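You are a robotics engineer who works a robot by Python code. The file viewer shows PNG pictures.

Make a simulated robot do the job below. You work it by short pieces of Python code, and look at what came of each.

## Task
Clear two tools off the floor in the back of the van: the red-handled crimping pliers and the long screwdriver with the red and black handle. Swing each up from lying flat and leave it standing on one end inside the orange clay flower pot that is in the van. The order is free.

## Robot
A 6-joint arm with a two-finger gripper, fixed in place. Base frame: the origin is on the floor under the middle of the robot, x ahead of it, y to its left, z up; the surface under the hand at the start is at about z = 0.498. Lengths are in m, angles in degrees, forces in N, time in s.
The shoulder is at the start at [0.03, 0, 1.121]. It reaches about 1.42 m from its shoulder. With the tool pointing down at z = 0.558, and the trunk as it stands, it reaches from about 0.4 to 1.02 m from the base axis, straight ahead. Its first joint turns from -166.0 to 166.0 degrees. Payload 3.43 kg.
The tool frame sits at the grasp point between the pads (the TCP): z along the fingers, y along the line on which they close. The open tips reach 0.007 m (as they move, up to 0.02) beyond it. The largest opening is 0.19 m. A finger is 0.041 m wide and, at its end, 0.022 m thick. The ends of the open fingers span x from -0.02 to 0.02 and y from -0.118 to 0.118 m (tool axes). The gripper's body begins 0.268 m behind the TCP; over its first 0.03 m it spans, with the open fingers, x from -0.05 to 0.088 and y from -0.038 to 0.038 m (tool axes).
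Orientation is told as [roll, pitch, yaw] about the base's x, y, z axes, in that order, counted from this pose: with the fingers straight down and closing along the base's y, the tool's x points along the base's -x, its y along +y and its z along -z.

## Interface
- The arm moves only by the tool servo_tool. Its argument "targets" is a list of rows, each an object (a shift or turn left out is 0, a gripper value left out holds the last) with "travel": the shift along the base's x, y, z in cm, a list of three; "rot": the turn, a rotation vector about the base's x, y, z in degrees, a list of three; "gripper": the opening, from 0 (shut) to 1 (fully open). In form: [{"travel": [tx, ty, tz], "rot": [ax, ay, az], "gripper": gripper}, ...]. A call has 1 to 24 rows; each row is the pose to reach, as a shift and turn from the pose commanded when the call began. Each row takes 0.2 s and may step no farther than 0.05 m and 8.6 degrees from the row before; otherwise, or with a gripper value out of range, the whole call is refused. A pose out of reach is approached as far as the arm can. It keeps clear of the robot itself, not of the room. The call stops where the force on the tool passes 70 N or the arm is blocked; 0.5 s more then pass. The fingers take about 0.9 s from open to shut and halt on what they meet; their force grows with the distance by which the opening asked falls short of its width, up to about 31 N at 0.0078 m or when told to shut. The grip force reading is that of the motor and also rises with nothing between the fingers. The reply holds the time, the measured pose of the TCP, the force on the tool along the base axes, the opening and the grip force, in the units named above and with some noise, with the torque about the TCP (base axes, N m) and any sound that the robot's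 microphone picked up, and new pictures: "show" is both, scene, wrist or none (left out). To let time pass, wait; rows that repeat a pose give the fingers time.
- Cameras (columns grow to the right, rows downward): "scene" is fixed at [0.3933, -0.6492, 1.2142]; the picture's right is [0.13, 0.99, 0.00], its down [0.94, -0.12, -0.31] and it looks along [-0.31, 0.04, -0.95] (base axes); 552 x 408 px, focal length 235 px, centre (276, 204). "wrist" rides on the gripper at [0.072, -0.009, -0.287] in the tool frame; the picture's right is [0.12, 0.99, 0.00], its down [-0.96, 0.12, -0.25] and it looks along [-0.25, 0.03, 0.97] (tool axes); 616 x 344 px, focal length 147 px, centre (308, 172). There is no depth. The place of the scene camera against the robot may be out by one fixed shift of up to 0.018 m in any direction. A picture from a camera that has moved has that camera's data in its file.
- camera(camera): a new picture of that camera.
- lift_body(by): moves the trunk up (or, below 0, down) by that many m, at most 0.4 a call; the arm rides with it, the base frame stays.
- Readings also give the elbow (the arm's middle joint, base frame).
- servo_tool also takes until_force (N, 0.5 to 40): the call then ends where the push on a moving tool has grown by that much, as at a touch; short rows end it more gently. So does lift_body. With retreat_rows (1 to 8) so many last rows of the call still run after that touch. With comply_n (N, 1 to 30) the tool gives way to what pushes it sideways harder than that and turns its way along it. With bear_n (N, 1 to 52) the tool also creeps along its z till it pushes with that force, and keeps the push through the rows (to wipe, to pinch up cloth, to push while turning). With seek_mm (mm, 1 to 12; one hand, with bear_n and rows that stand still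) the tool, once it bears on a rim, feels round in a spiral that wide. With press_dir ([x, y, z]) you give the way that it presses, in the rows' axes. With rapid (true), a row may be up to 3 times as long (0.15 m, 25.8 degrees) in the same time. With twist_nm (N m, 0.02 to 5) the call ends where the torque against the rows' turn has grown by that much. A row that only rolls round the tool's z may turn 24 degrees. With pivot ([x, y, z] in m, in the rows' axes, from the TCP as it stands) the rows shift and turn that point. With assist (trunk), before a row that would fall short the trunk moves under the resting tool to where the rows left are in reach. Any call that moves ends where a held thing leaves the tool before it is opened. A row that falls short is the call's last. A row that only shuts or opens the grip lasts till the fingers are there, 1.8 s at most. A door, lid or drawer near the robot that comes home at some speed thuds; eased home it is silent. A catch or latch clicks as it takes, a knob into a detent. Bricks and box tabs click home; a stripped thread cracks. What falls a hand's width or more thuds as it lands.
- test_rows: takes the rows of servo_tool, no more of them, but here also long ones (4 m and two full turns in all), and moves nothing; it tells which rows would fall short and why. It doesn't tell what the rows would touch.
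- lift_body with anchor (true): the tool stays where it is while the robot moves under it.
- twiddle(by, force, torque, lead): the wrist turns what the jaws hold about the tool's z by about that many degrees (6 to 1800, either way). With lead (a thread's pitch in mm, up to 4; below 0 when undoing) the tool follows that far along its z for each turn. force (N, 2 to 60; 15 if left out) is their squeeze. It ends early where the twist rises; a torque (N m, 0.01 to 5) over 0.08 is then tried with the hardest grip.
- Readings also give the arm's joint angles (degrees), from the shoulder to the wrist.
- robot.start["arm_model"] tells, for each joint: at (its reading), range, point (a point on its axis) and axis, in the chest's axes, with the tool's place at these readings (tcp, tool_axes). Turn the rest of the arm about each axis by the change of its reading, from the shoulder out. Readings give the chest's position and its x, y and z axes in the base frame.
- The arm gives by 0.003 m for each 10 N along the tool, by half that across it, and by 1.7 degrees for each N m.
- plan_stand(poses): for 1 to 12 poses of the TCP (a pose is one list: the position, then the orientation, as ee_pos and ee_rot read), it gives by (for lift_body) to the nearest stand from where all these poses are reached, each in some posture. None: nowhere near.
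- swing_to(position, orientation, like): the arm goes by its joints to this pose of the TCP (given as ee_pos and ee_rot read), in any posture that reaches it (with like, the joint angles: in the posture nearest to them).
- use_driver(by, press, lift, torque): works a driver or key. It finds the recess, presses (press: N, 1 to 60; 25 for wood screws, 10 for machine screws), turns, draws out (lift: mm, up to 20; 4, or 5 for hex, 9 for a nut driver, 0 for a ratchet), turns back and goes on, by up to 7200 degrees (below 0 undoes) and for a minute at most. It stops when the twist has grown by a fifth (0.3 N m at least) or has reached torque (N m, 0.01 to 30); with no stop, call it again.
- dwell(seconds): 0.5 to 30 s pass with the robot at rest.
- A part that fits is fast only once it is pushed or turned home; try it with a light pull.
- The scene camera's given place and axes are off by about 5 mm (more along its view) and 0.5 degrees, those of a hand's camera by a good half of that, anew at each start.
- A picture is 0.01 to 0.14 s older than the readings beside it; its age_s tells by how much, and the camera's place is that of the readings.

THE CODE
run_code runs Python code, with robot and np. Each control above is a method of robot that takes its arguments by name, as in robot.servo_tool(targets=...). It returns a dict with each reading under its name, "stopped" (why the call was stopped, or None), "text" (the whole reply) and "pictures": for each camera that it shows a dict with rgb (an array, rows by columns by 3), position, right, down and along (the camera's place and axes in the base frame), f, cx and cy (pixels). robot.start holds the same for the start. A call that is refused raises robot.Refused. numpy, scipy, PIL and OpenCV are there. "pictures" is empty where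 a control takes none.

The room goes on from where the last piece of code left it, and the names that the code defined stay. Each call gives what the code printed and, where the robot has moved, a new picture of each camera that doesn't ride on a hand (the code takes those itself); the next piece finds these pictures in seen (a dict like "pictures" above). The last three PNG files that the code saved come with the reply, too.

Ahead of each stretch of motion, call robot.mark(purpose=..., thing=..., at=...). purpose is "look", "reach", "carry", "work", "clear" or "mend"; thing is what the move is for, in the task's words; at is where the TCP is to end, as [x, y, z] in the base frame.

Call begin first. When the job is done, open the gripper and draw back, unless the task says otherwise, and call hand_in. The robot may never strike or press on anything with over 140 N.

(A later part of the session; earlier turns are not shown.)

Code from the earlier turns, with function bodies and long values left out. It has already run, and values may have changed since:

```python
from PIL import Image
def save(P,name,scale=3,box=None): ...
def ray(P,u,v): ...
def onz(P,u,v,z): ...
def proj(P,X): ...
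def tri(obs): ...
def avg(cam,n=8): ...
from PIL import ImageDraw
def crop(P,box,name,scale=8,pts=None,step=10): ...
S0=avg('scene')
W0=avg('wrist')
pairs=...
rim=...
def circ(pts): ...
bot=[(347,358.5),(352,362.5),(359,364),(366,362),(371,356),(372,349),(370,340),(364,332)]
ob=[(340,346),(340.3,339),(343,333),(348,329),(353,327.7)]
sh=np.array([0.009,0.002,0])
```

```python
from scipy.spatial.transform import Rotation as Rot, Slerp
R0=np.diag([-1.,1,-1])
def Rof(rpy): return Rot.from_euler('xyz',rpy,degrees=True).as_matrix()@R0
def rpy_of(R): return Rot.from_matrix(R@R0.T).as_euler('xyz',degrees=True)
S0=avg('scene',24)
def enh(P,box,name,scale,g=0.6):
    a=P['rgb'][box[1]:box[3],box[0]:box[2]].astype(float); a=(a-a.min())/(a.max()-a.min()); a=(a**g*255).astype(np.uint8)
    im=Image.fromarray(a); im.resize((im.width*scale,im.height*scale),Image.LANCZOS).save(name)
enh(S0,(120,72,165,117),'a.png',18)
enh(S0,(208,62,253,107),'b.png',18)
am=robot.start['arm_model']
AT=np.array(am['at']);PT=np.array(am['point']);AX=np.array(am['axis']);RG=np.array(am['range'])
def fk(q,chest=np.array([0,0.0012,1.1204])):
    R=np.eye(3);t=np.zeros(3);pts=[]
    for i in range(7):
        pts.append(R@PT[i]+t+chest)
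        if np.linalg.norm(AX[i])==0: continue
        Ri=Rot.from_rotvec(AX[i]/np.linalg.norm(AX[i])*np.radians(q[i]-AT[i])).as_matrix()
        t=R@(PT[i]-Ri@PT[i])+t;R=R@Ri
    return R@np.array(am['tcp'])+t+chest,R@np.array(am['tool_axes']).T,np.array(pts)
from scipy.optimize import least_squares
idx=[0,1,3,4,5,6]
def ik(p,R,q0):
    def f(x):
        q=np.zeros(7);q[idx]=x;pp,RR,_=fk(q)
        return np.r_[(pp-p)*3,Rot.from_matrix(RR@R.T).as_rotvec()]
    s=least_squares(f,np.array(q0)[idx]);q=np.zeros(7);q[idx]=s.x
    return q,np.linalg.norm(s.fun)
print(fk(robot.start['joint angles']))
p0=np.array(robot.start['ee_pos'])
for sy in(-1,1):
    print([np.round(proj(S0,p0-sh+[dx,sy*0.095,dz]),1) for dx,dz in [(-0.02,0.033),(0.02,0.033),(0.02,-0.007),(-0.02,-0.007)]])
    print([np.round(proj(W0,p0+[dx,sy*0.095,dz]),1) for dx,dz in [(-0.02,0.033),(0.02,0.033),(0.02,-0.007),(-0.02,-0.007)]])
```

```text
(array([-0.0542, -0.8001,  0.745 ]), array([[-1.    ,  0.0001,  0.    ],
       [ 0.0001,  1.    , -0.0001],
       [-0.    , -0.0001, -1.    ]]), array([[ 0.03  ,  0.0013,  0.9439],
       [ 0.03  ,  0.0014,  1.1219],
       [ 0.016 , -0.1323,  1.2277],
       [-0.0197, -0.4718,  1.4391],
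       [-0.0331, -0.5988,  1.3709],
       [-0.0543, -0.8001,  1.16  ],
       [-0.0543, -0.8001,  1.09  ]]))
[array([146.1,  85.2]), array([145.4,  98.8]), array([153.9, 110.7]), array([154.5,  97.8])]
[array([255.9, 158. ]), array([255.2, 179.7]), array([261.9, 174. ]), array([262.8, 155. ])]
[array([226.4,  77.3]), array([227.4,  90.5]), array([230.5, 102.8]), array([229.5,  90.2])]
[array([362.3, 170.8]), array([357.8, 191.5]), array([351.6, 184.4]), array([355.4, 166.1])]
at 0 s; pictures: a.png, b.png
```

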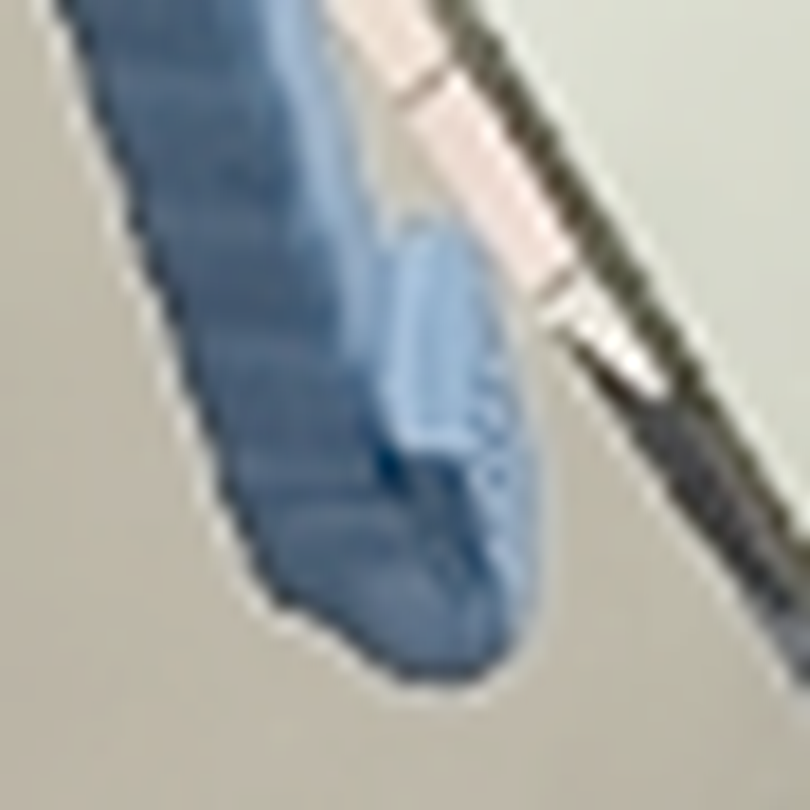

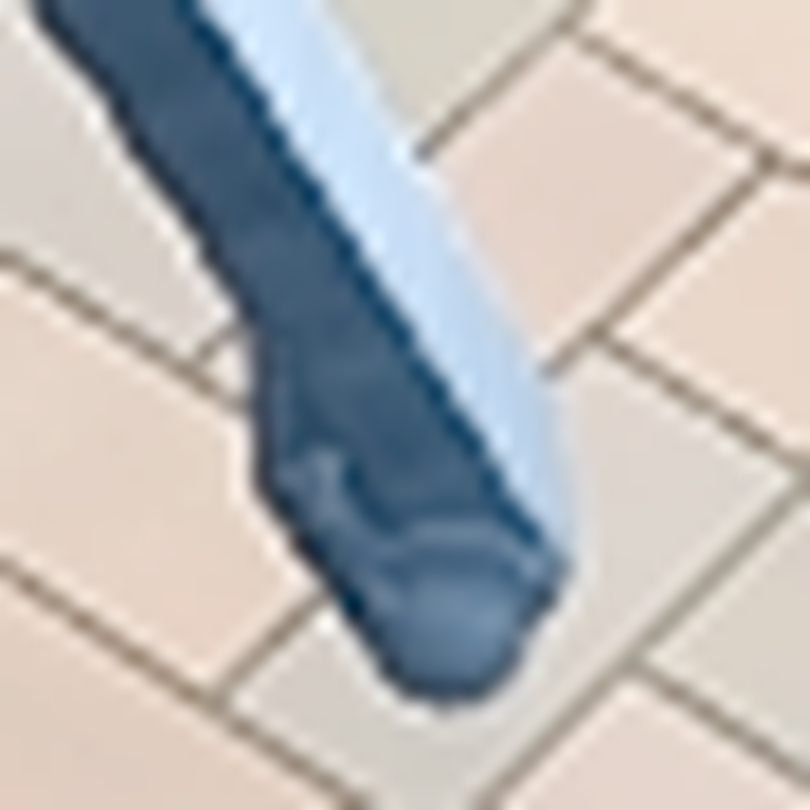

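```python
import cv2
def ortho(P,c,e1,z,half=(0.14,0.08),res=0.00025,shift=np.zeros(3),name=None):
    e1=np.array([e1[0],e1[1],0.]);e1/=np.linalg.norm(e1);e2=np.cross([0,0,1],e1)
    a=np.arange(-half[0],half[0],res);b=np.arange(half[1],-half[1],-res)
    A,B=np.meshgrid(a,b);X=np.array([c[0],c[1],z])+A[...,None]*e1+B[...,None]*e2-shift
    uv=proj(P,X).astype(np.float32)-0.5
    im=Image.fromarray(cv2.remap(P['rgb'],uv[...,0],uv[...,1],cv2.INTER_CUBIC));d=ImageDraw.Draw(im)
    for i in range(-int(half[0]*100),int(half[0]*100)+1):
        x=(i/100+half[0])/res
        if i%2==0:d.text((x+2,2),str(i),fill=(0,0,255))
        for j in range(-int(half[1]*100),int(half[1]*100)+1):
            y=(half[1]-j/100)/res;d.ellipse([x-1,y-1,x+1,y+1],fill=(0,255,0) if i*j else (255,255,0))
            if i==0 and j%2==0:d.text((2,y),str(j),fill=(0,0,255))
    if name: im.save(name)
    return im
d2=np.array([0.80,-0.60,0])
ortho(S0,(0.465,-0.865),d2,0.507,shift=sh,name='a.png')
ortho(W0,(0.465,-0.865),d2,0.507,name='b.png')
def Rdir(az,el):
    # fingers point along azimuth az, el below level; tool x (camera side) up / toward az
    a,e=np.radians([az,el]);h=np.array([np.cos(a),np.sin(a),0]);Z=np.array([0,0,1.])
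    z=h*np.cos(e)-Z*np.sin(e);x=h*np.sin(e)+Z*np.cos(e);return np.c_[x,np.cross(z,x),z]
print(rpy_of(Rdir(143,90)))
q,e=ik(np.array([0.42,-0.83,0.52]),Rdir(143,90),AT);print(q,e,fk(q)[2][[3,5]])
for az in (50,30,10,-10):
    qq=q.copy()
    for s in np.linspace(0,1,8):
        qq,e=ik(np.array([0.42,-0.83,0.6])*(1-s)+s*np.array([0.589,-0.457,0.86]),Rdir(143+(az-143)*s,90-85*s),qq)
    print(az,np.round(qq),round(e,4),fk(qq)[2][[3,5]].round(2).tolist())
    qq,e=ik(np.array([0.589,-0.457,0.675]),Rdir(az,12),qq);print('  ',np.round(qq),round(e,4),fk(qq)[2][[3,5]].round(2).tolist())
```

```text
[  0.   0. -37.]
[ 64.8668  78.8244   0.      53.0242   0.0015  48.1571 -27.8735] 2.039051767589875e-09 [[ 0.2712 -0.5128  1.1883]
 [ 0.4199 -0.83    0.935 ]]
50 [ 69. 127.   0. -53.  93. 120. 105.] 0.0 [[0.18, -0.4, 0.74], [0.32, -0.77, 0.9]]
   [ 69. 132.   0. -43.  77. 118.  85.] 0.0 [[0.17, -0.37, 0.71], [0.33, -0.77, 0.76]]
30 [73. 67.  0. 98. 76. 88. 14.] 0.0 [[0.19, -0.52, 1.3], [0.23, -0.66, 0.9]]
   [73. 80.  0. 89. 75. 81. 11.] 0.0 [[0.2, -0.54, 1.18], [0.24, -0.66, 0.76]]
10 [ 74. 151.   0. -98.  82.  88. 127.] 0.0 [[0.09, -0.23, 0.6], [0.18, -0.53, 0.9]]
   [ 73. 159.   0. -89.  76.  88. 111.] 0.0 [[0.08, -0.15, 0.57], [0.19, -0.53, 0.76]]
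-10 [ 69.  66.   0. 136. 121.  97. -19.] 0.0 [[0.23, -0.5, 1.31], [0.18, -0.39, 0.9]]
   [ 68.  81.   0. 125. 124.  93. -22.] 0.0 [[0.25, -0.53, 1.17], [0.19, -0.39, 0.76]]
at 0 s; pictures: a.png, b.png
```

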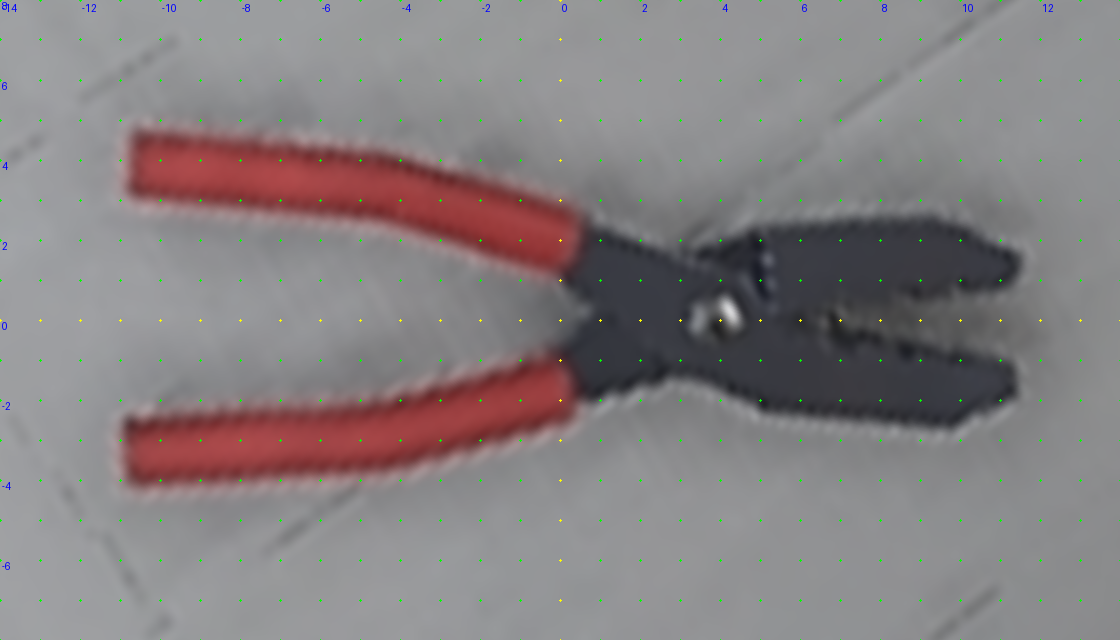

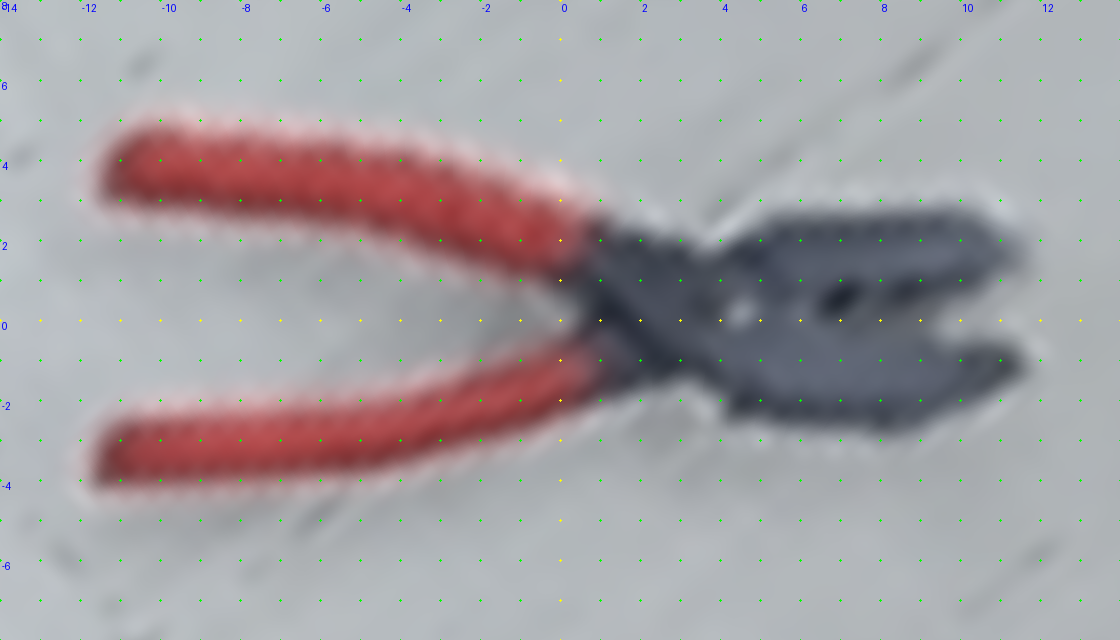

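```python
def ik(p,R,q0):
    q0=np.array(q0,float)
    def f(x):
        q=q0.copy();q[idx]+=x;pp,RR,_=fk(q)
        return np.r_[(pp-p)*3,Rot.from_matrix(RR@R.T).as_rotvec()]
    s=least_squares(f,np.zeros(6),diff_step=None);q=q0.copy();q[idx]+=s.x
    return q,np.linalg.norm(s.fun)
cmd={'p':np.array(robot.start['ee_pos']),'R':Rof([0,0,0]),'g':1.0}
last=robot.start
def brief(r):
    print({k:r.get(k) for k in('time_s','stopped','ee_pos','ee_rot','contact_force','moment','gripper_width','finger_force','joint angles')})
    extra=[l for l in r['text'].split('\n') if not any(l.startswith(k) for k in('time_s','ee_','contact_f','moment','gripper_w','finger_f','joint a','elbow','trunk','chest'))]
    if extra: print(extra)
def rows_of(poses):
    return [{'travel':((p-cmd['p'])*100).tolist(),'rot':Rot.from_matrix(R@cmd['R'].T).as_rotvec(degrees=True).tolist(),'gripper':float(np.clip(g,0,1))} for p,R,g in poses]
def run(poses,**kw):
    global last
    r=robot.servo_tool(targets=rows_of(poses),**kw);last=r
    if r['stopped']: cmd.update(p=np.array(r['ee_pos']),R=Rof(r['ee_rot']),g=poses[-1][2])
    else: cmd.update(p=poses[-1][0].copy(),R=poses[-1][1].copy(),g=poses[-1][2])
    brief(r);return r
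def ease(t,a=0.25):
    v=1/(1-a)
    return v*t*t/(2*a) if t<a else (1-v*(1-t)**2/(2*a) if t>1-a else v*(t-a/2))
def bez(cs,s):
    cs=[np.array(c,float) for c in cs]
    while len(cs)>1: cs=[a*(1-s)+b*s for a,b in zip(cs[:-1],cs[1:])]
    return cs[0]
def path(ctrl,R=None,g=None,n=10,a=0.25):
    R=cmd['R'] if R is None else R;g=cmd['g'] if g is None else g
    rv=Rot.from_matrix(R@cmd['R'].T).as_rotvec();out=[]
    for i in range(1,n+1):
        s=ease(i/n,a) if a else i/n
        out.append((bez([cmd['p']]+list(ctrl),s),Rot.from_rotvec(rv*s).as_matrix()@cmd['R'],cmd['g']+(g-cmd['g'])*s))
    return out
def check(poses,verbose=True):
    p,R=cmd['p'],cmd['R'];q=np.array(last['joint angles']);m=[0,0]
    for pp,RR,g in poses:
        m=np.maximum(m,[np.linalg.norm(pp-p),np.degrees(Rot.from_matrix(RR@R.T).magnitude())]);p,R=pp,RR
        if verbose:
            q,e=ik(p,R,q);J=fk(q)[2];print(p.round(3),np.round(q[idx]),'el',J[3].round(2),'wr',J[5].round(2),round(e,3))
    print('max step',m)
Rg=Rdir(142.3,90)
P=path([[0.25,-0.825,0.74],[0.422,-0.829,0.70],[0.422,-0.829,0.575]],Rg,0.66,n=20)
check(P,False);print(robot.test_rows(targets=rows_of(P))['text'])
robot.mark(purpose='reach',thing='red-handled crimping pliers',at=[0.422,-0.829,0.518])
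r=run(P)
S1=avg('scene');W1=avg('wrist')
save(W1,'w.png',3);ortho(W1,(0.465,-0.865),d2,0.507,name='b.png')
```

```text
max step [0.0502 2.5133]
every row is in reach
Traceback (most recent call last):
  File "code9", line 48, in <module>
    r=run(P)
  File "code9", line 19, in run
    r=robot.servo_tool(targets=rows_of(poses),**kw);last=r
Refused: row 6 steps farther than a row can; nothing moved
at 0 s; pictures: scene
```

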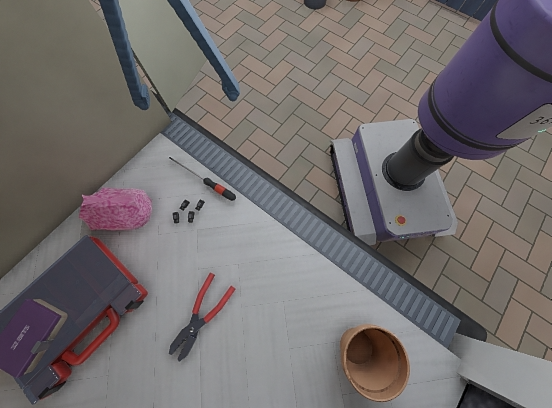

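```python
P=path([[0.20,-0.82,0.74],[0.422,-0.829,0.70],[0.422,-0.829,0.575]],Rg,0.66,n=21)
check(P,False)
robot.mark(purpose='reach',thing='red-handled crimping pliers',at=[0.422,-0.829,0.518])
r=run(P)
S1=avg('scene');W1=avg('wrist')
save(W1,'w.png',3);ortho(W1,(0.465,-0.865),d2,0.507,name='b.png');crop(S1,(150,240,280,380),'c.png',8)
```

```text
max step [0.0449 2.3937]
{'time_s': 5.2, 'stopped': None, 'ee_pos': [0.423, -0.8284, 0.5763], 'ee_rot': [0.1, -0.1, -37.5], 'contact_force': [0.2, -0.5, 0.7], 'moment': [0.04, 0.03, -0.01], 'gripper_width': 0.1261, 'finger_force': 0.0, 'joint angles': [64.7, 73.8, 0.0, 56.7, 0.2, 49.5, -27.3]}
["joints allow a turn about the tool's z of: [200.0, -140.0]"]
at 5 s; pictures: scene, w.png, b.png, c.png
```

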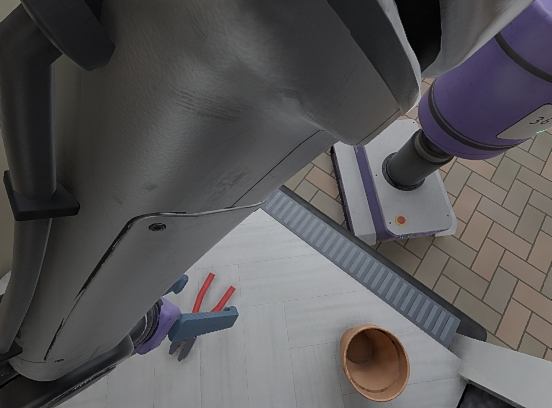

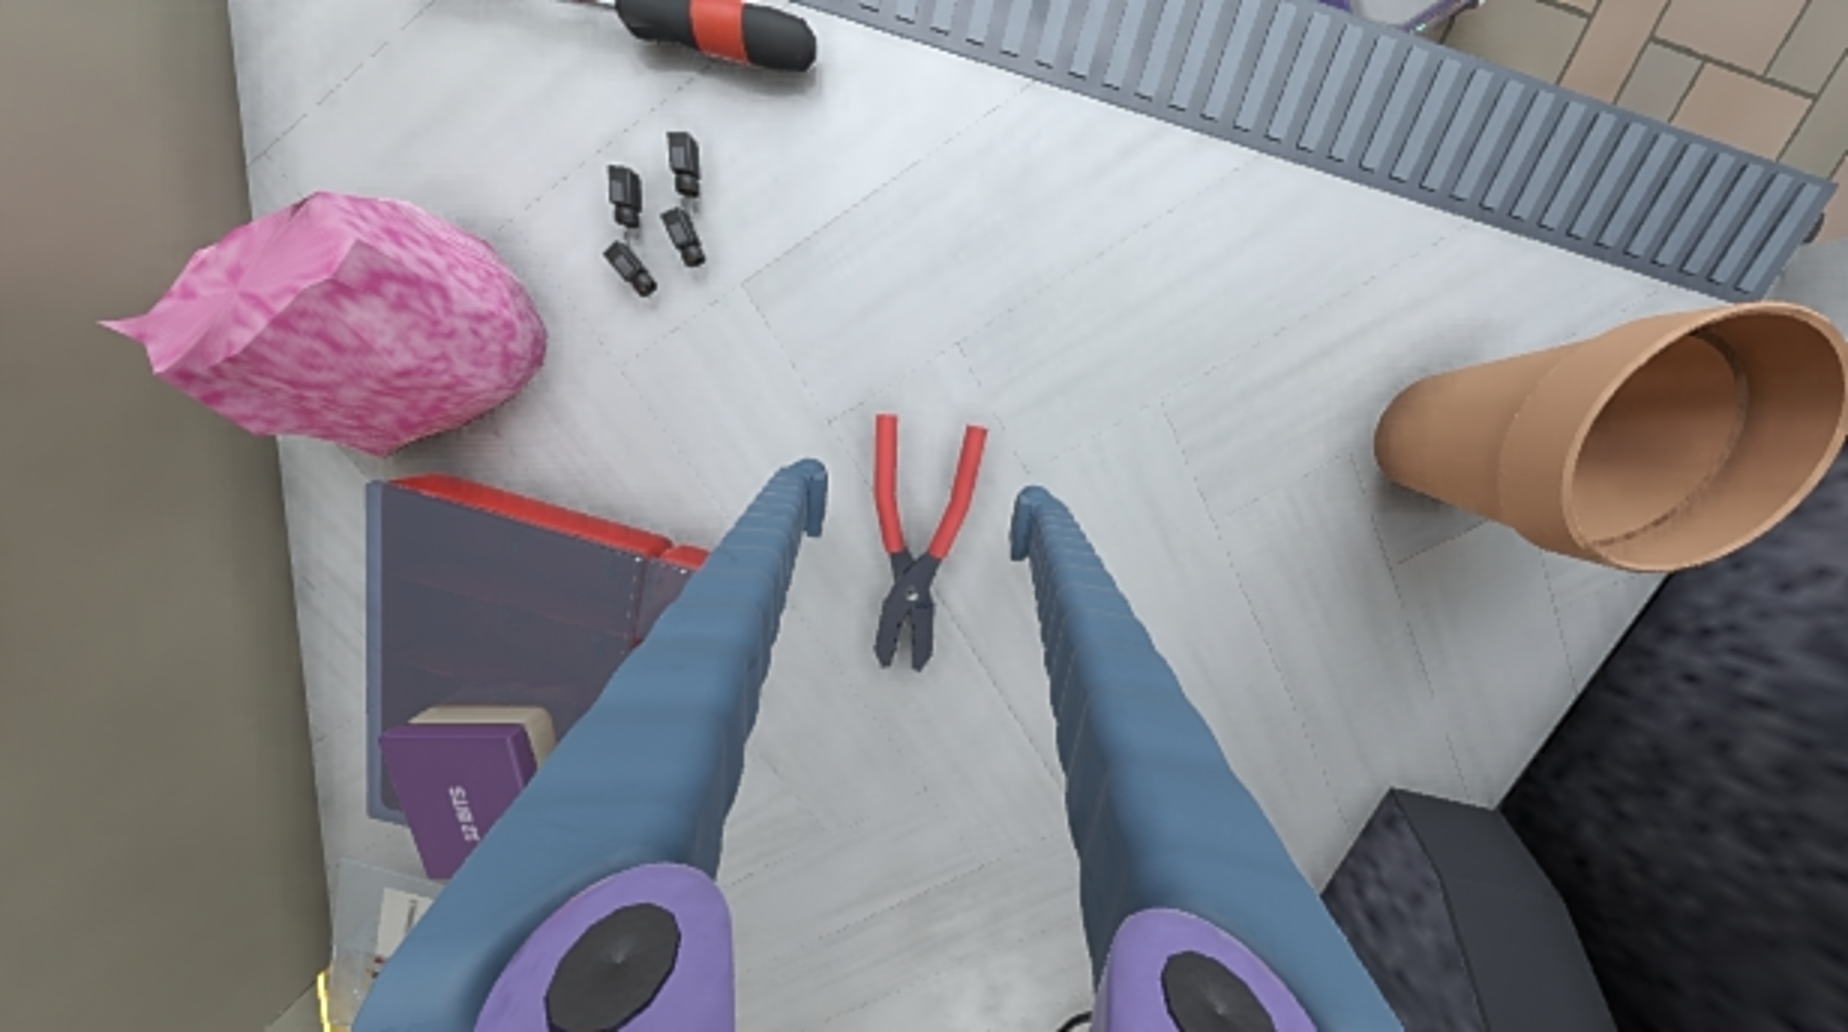

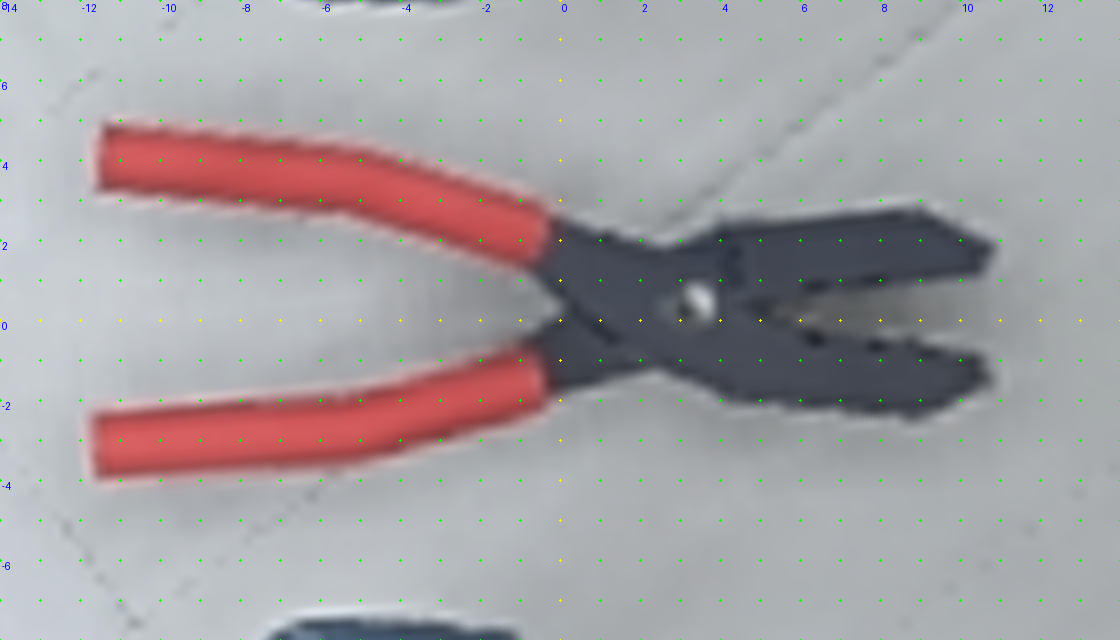

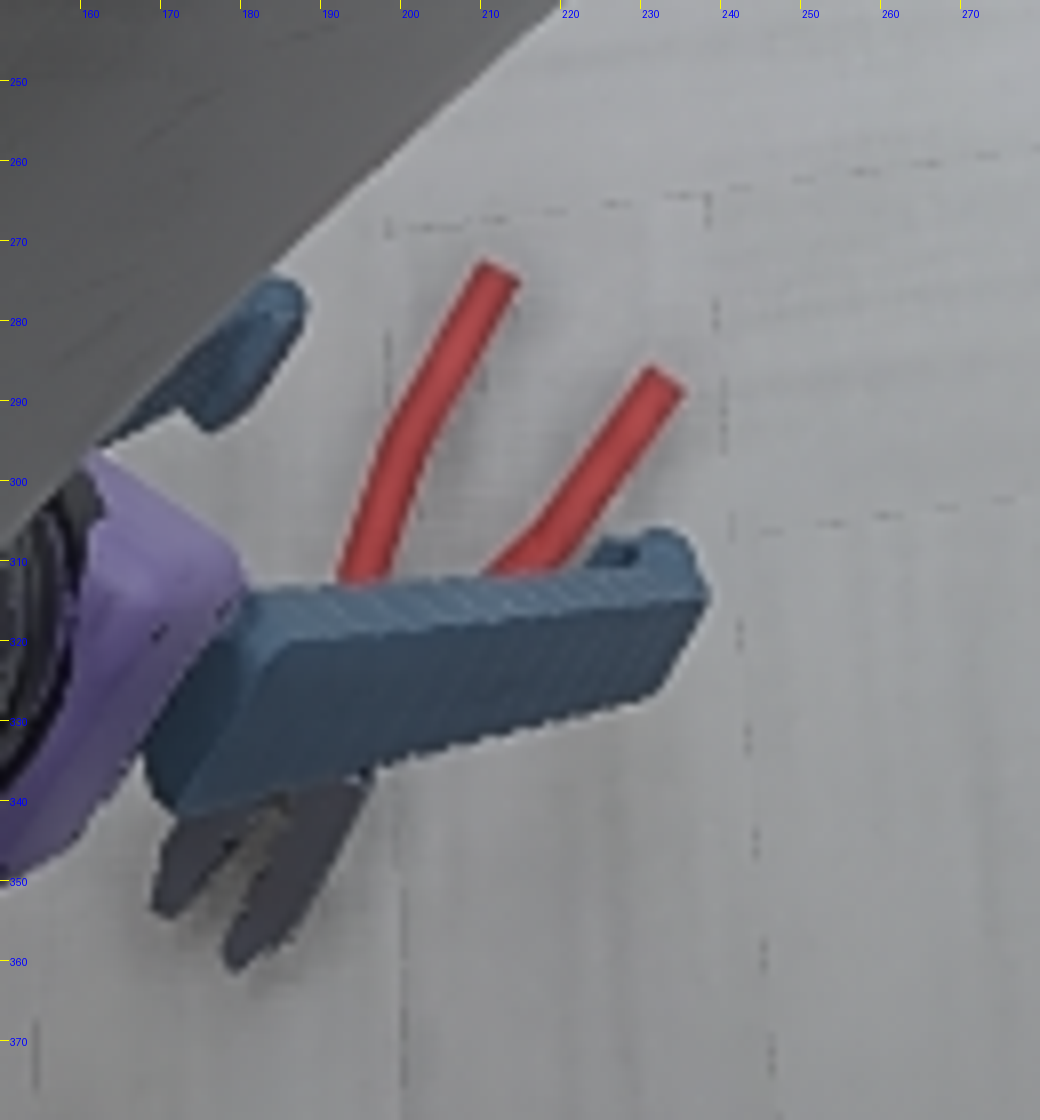

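```python
crop(W1,(450,90,616,200),'a.png',9)
crop(W1,(230,85,400,235),'b.png',8)
```

```text
at 5 s; pictures: a.png, b.png
```

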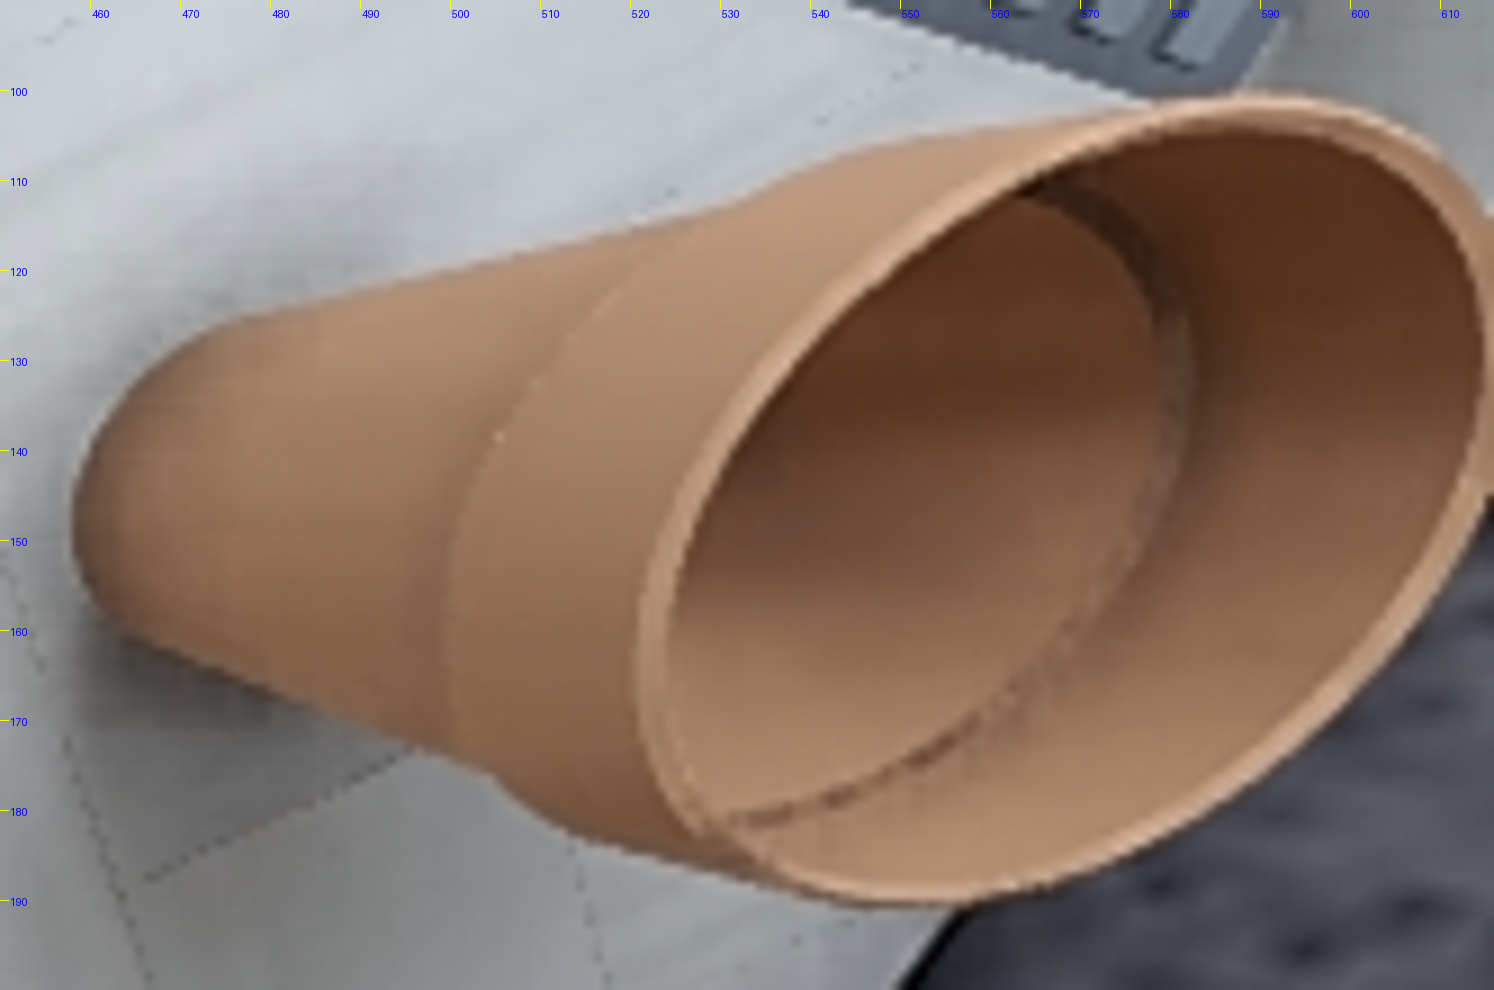

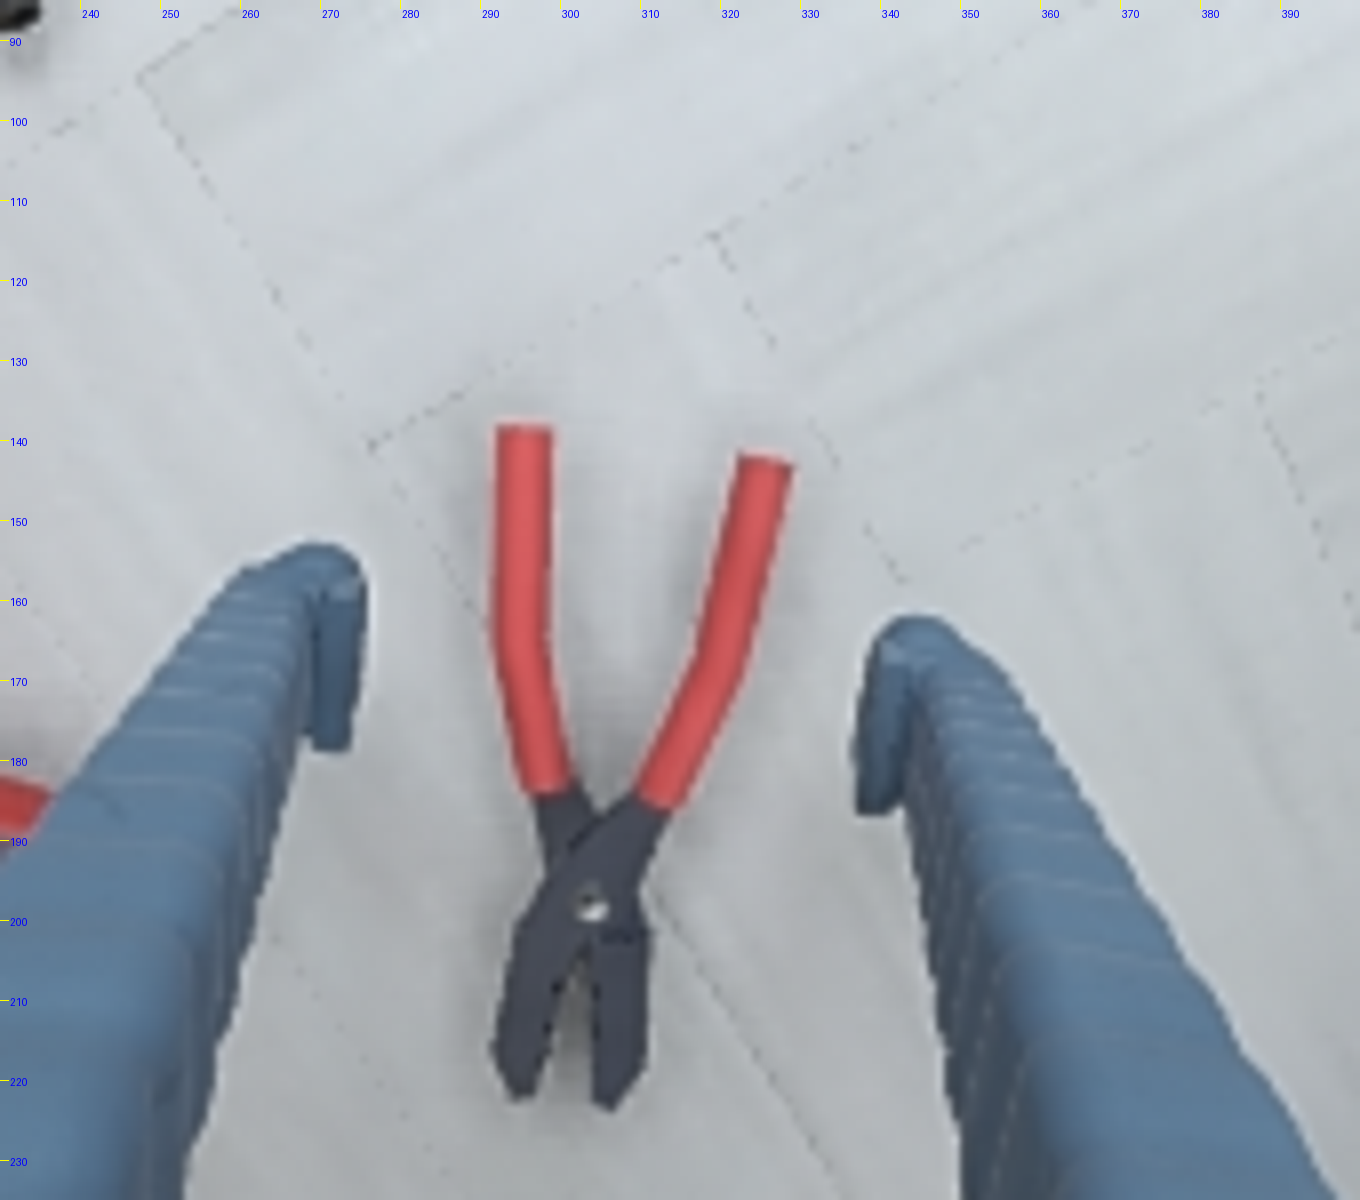

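```python
w1={'h1':(295.4,138),'h2':(325.8,142.3),'piv':(304,198.2),'r1':(298.4,184),'r2':(312.2,185.3),'fl1':(276.2,140.8),'fl2':(319,114.3),'fl3':(247,94.6),'fl5':(463.4,189.3),'sd_red':(239,9.5)}
rimW=[(521,165),(523,150),(530,135.5),(541,123),(556,111.5),(572,103.7),(590,100.3),(604,103),(613,110),(614,150),(603,165),(588,178.5),(570,187.8),(553,190.5),(537,188),(526,181.5)]
rimWi=[(524,165),(526.5,149),(533,136.5),(544,124),(562,111.3),(576,105.5),(590,104),(604,108),(612,117),(615,130),(611,148),(600,164),(585,177),(568,185.5),(552,188),(538,186)]
obW=[(475,125.5),(466,131),(460,139),(457.8,148),(459.5,156),(465,161)]
def corr(P,x,wrist):
    Q=dict(P);M=np.c_[P['right'],P['down'],P['along']];M2=M@Rot.from_rotvec(x[3:6]).as_matrix()
    Q['position']=P['position']+(M@x[:3] if wrist else x[:3]);Q['right'],Q['down'],Q['along']=M2.T;return Q
keys=[k for k in pairs if k not in('j1','j2')]
def res(x):
    s=corr(S0,x[:6],0);a=corr(W0,x[6:12],1);b=corr(W1,x[6:12],1);zf=x[12];c=x[13:15];zr,ro,rb=x[15:18]
    r=list(x[:3]/0.01)+list(x[3:6]/0.008)+list(x[6:9]/0.003)+list(x[9:12]/0.005)+[(zf-0.498)/0.003]
    for i,k in enumerate(keys):
        X=x[18+3*i:21+3*i];sg=0.4 if k.startswith('fl') else 0.7
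        r+=list((proj(s,X)-pairs[k][0])/sg)+list((proj(a,X)-pairs[k][1])/sg)
        if k in w1:r+=list((proj(b,X)-w1[k])/sg)
        if k.startswith('fl'):r.append((X[2]-zf)/0.0002)
    for P_,pts,z,rr in((s,rim,zr,ro),(b,rimW,zr,ro),(s,ob,zf+0.001,rb),(b,obW,zf+0.001,rb)):
        r+=[(np.linalg.norm(onz(P_,*p,z)[:2]-c)-rr)/0.0012 for p in pts]
    return np.array(r)
x0=np.r_[np.zeros(12),0.498,0.589,-0.457,0.64,0.069,0.044,np.concatenate([onz(S0,*pairs[k][0],0.5) for k in keys])]
sol=least_squares(res,x0,x_scale=0.01,loss='soft_l1');x=sol.x
print(x[:6],x[6:12],x[12:18],np.std(sol.fun))
for i,k in enumerate(keys):print(k,x[18+3*i:21+3*i])
XS,XW=x[:6].copy(),x[6:12].copy()
print('inner',circ([onz(corr(W1,XW,1),*p,x[15]) for p in rimWi]))
for z in (0.5,0.505,0.51,0.52):print('bot',z,circ([onz(corr(S0,XS,0),*p,z) for p in bot]))
```

```text
[ 0.0026  0.003  -0.0075 -0.0037  0.0003 -0.0056] [ 0.0015  0.002   0.0031 -0.0011 -0.0005 -0.0066] [ 0.5013  0.5854 -0.4535  0.6302  0.0695  0.0448] 0.5046710951772881
sd_tip [-0.0338 -0.9505  0.5129]
sd_neck [ 0.0612 -0.8367  0.5136]
sd_red [ 0.1022 -0.788   0.5175]
sd_end [ 0.1389 -0.742   0.5115]
h1 [ 0.3549 -0.8216  0.5057]
h2 [ 0.3992 -0.7647  0.5082]
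piv [ 0.492  -0.8804  0.515 ]
r1 [ 0.4532 -0.8704  0.5189]
r2 [ 0.4748 -0.8453  0.5109]
fl1 [ 0.3371 -0.8643  0.5013]
fl2 [ 0.3373 -0.7474  0.5013]
fl3 [ 0.2208 -0.865   0.5013]
fl4 [ 0.1049 -0.9832  0.5013]
fl5 [ 0.6853 -0.5124  0.5013]
fl6 [ 0.5697 -0.5129  0.5013]
inner (array([ 0.5851, -0.4542]), np.float64(0.06449670068951228), np.float64(0.0003584302489936433))
bot 0.5 (array([ 0.5866, -0.4522]), np.float64(0.04023115079404236), np.float64(0.000534897621824897))
bot 0.505 (array([ 0.5853, -0.4536]), np.float64(0.03994650209853468), np.float64(0.0005311130442702404))
bot 0.51 (array([ 0.5839, -0.455 ]), np.float64(0.03966185340301703), np.float64(0.0005273284667156716))
bot 0.52 (array([ 0.5812, -0.4577]), np.float64(0.03909255601197685), np.float64(0.0005197593116065349))
at 5 s; pictures: none, as the robot has not moved
```

```python
POT=np.array([0.5853,-0.454]);ZR=0.630
gx,gy=0.4185,-0.825
P=path([[gx,gy,0.555],[gx,gy,0.526]],Rdir(142.5,90),0.57,n=10,a=0)
P+=[(np.array([gx,gy,z]),P[-1][1],0.57) for z in np.arange(0.524,0.5105,-0.0015)]
check(P,False)
robot.mark(purpose='reach',thing='red-handled crimping pliers',at=[gx,gy,0.518])
r=run(P,until_force=3)
W2=avg('wrist');crop(W2,(230,100,400,250),'b.png',7)
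```

```text
max step [0.0057 0.02  ]
{'time_s': 9.7, 'stopped': "stopped in row 20: the force on the tool changed by as much as was asked; the commanded pose now lies on the row's line, as far along as the tool got", 'ee_pos': [0.4197, -0.8258, 0.5167], 'ee_rot': [-0.1, 0.2, -37.5], 'contact_force': [-0.3, 0.2, 1.8], 'moment': [-0.08, 0.05, -0.03], 'gripper_width': 0.1084, 'finger_force': 0.8, 'joint angles': [64.7, 78.4, 0.0, 54.4, -0.1, 47.4, -27.1]}
["joints allow a turn about the tool's z of: [200.0, -140.0]", "stopped in row 20: the force on the tool changed by as much as was asked; the commanded pose now lies on the row's line, as far along as the tool got"]
at 10 s; pictures: scene, b.png
```

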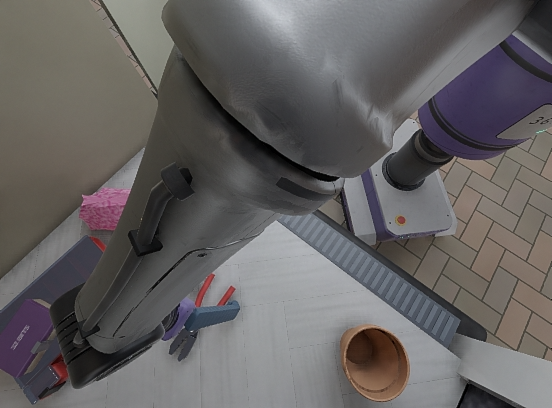

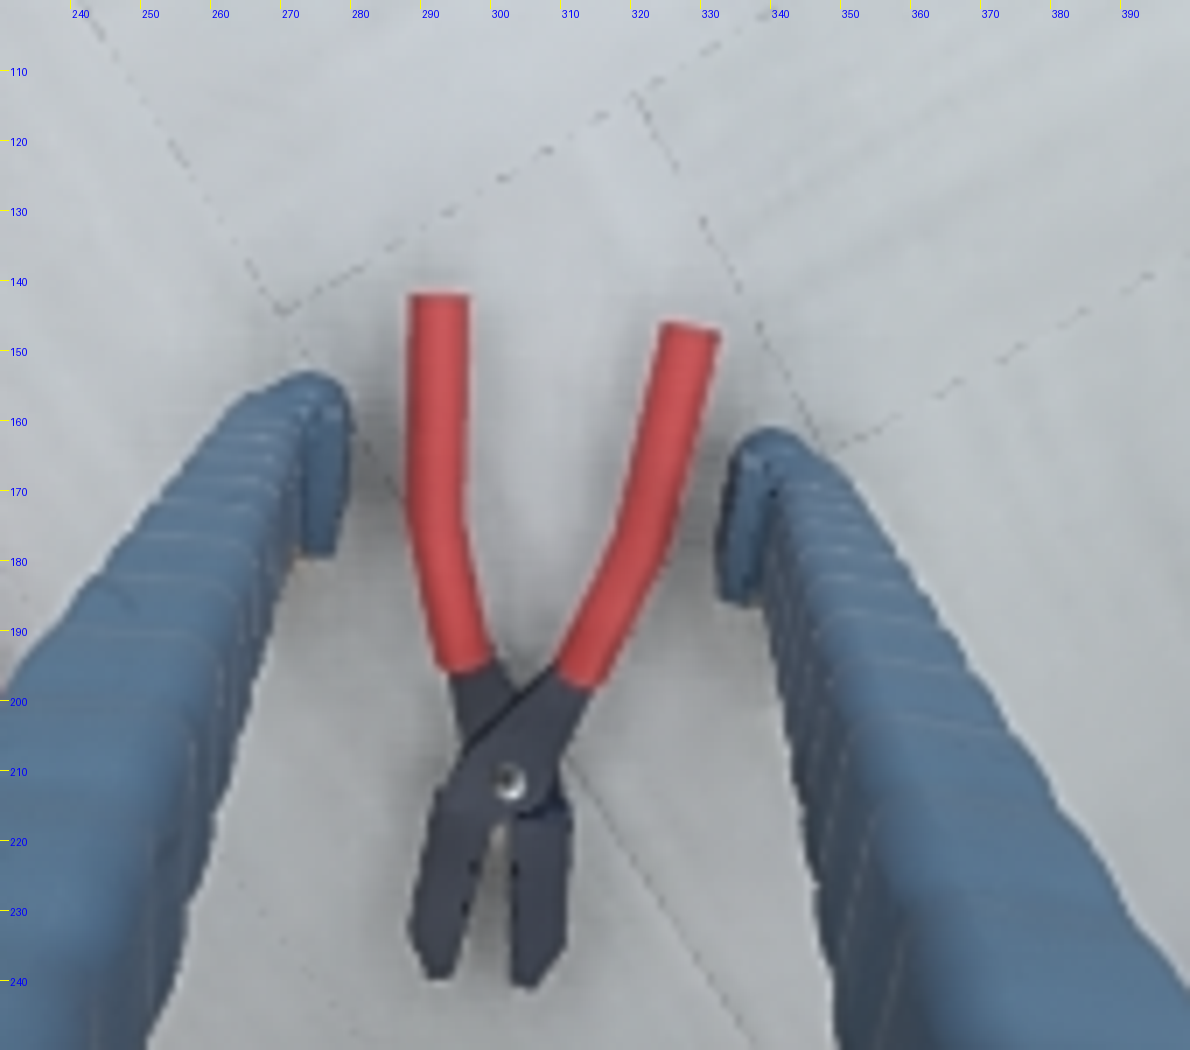

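```python
cmd['R']=Rdir(142.5,90);cmd['p']=np.array([0.419,-0.8254,0.5167])
p=cmd['p']+cmd['R'][:,1]*0.002+[0,0,0.0025]
robot.mark(purpose='reach',thing='red-handled crimping pliers',at=p.tolist())
r=run([(p,cmd['R'],g) for g in (0.52,0.46,0.40,0.32,0.0)])
W3=avg('wrist');crop(W3,(230,100,400,250),'b.png',7)
```

```text
{'time_s': 12.1, 'stopped': None, 'ee_pos': [0.4212, -0.8229, 0.5187], 'ee_rot': [0.2, 0.2, -37.6], 'contact_force': [-0.6, 0.3, 1.3], 'moment': [-0.02, -0.03, 0.01], 'gripper_width': 0.0594, 'finger_force': 30.4, 'joint angles': [64.6, 78.0, 0.0, 55.0, 0.0, 47.2, -27.0]}
['mean force: [-0.08, 0.07, 0.49]', "joints allow a turn about the tool's z of: [200.0, -140.0]", 'heard: thud']
at 12 s; pictures: scene, b.png
```

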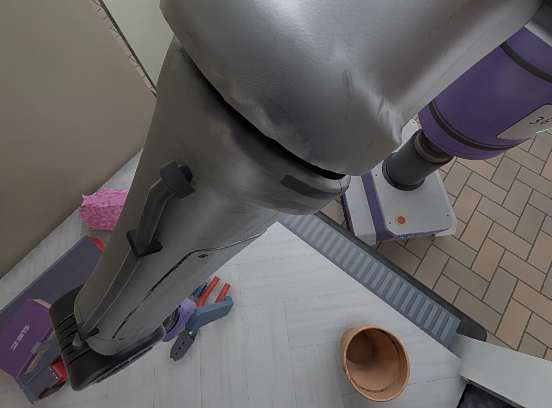

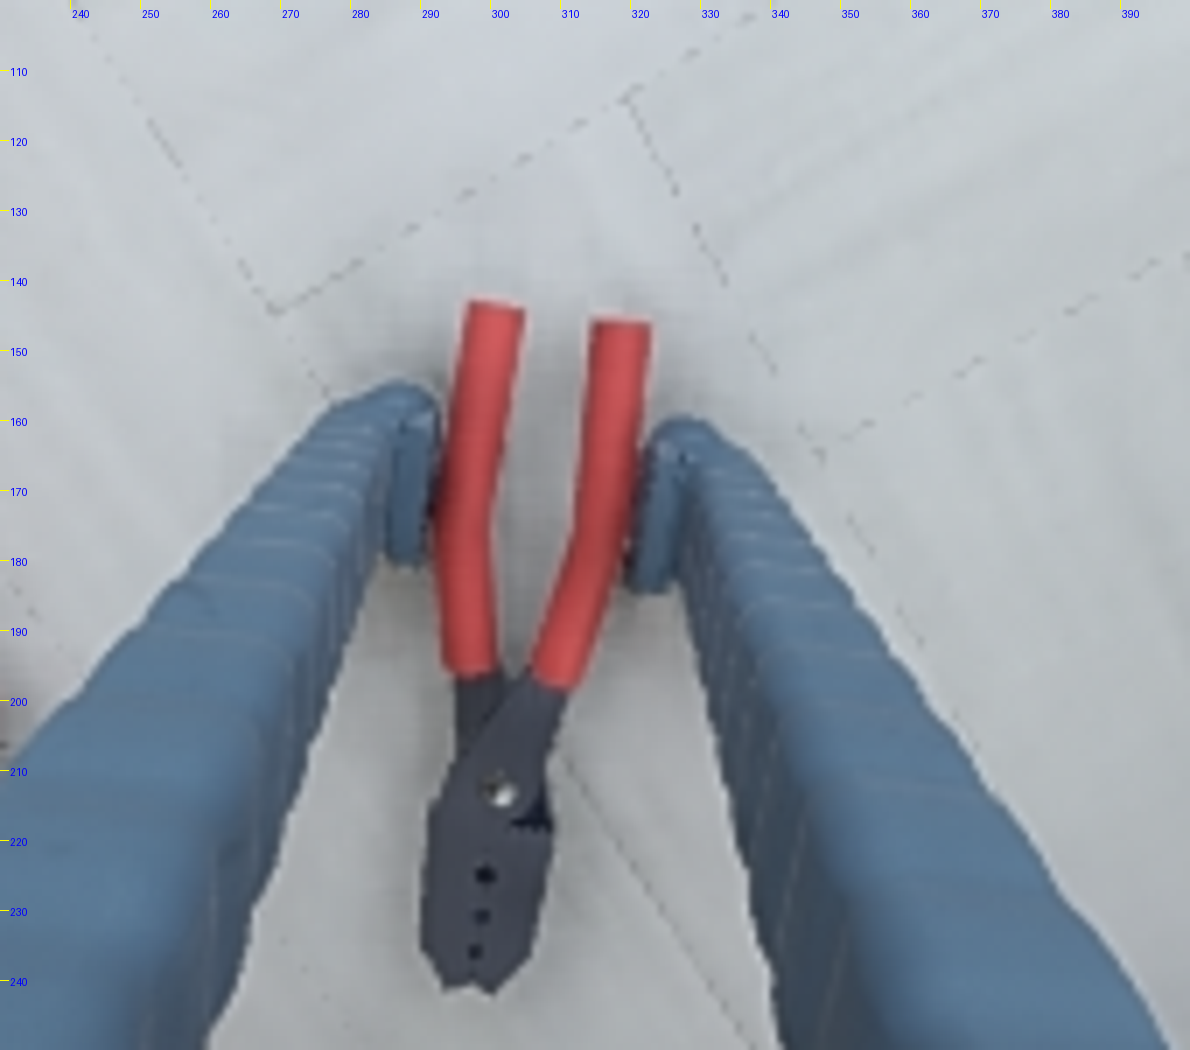

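```python
GP=cmd['p'].copy();GR=cmd['R'].copy()
robot.mark(purpose='carry',thing='red-handled crimping pliers',at=[0.60,-0.445,0.675])
r=run(path([cmd['p']+[0.004,0.0,0.05]],n=6))
W4=avg('wrist');crop(W4,(230,100,400,250),'b.png',7)
```

```text
{'time_s': 13.8, 'stopped': None, 'ee_pos': [0.4247, -0.8228, 0.5679], 'ee_rot': [0.1, 0.5, -37.6], 'contact_force': [0.2, -0.5, -1.6], 'moment': [0.06, 0.09, -0.02], 'gripper_width': 0.0586, 'finger_force': 30.5, 'joint angles': [64.4, 74.1, 0.0, 56.9, 0.0, 49.3, -26.8]}
["joints allow a turn about the tool's z of: [200.0, -140.0]"]
at 14 s; pictures: scene, b.png
```

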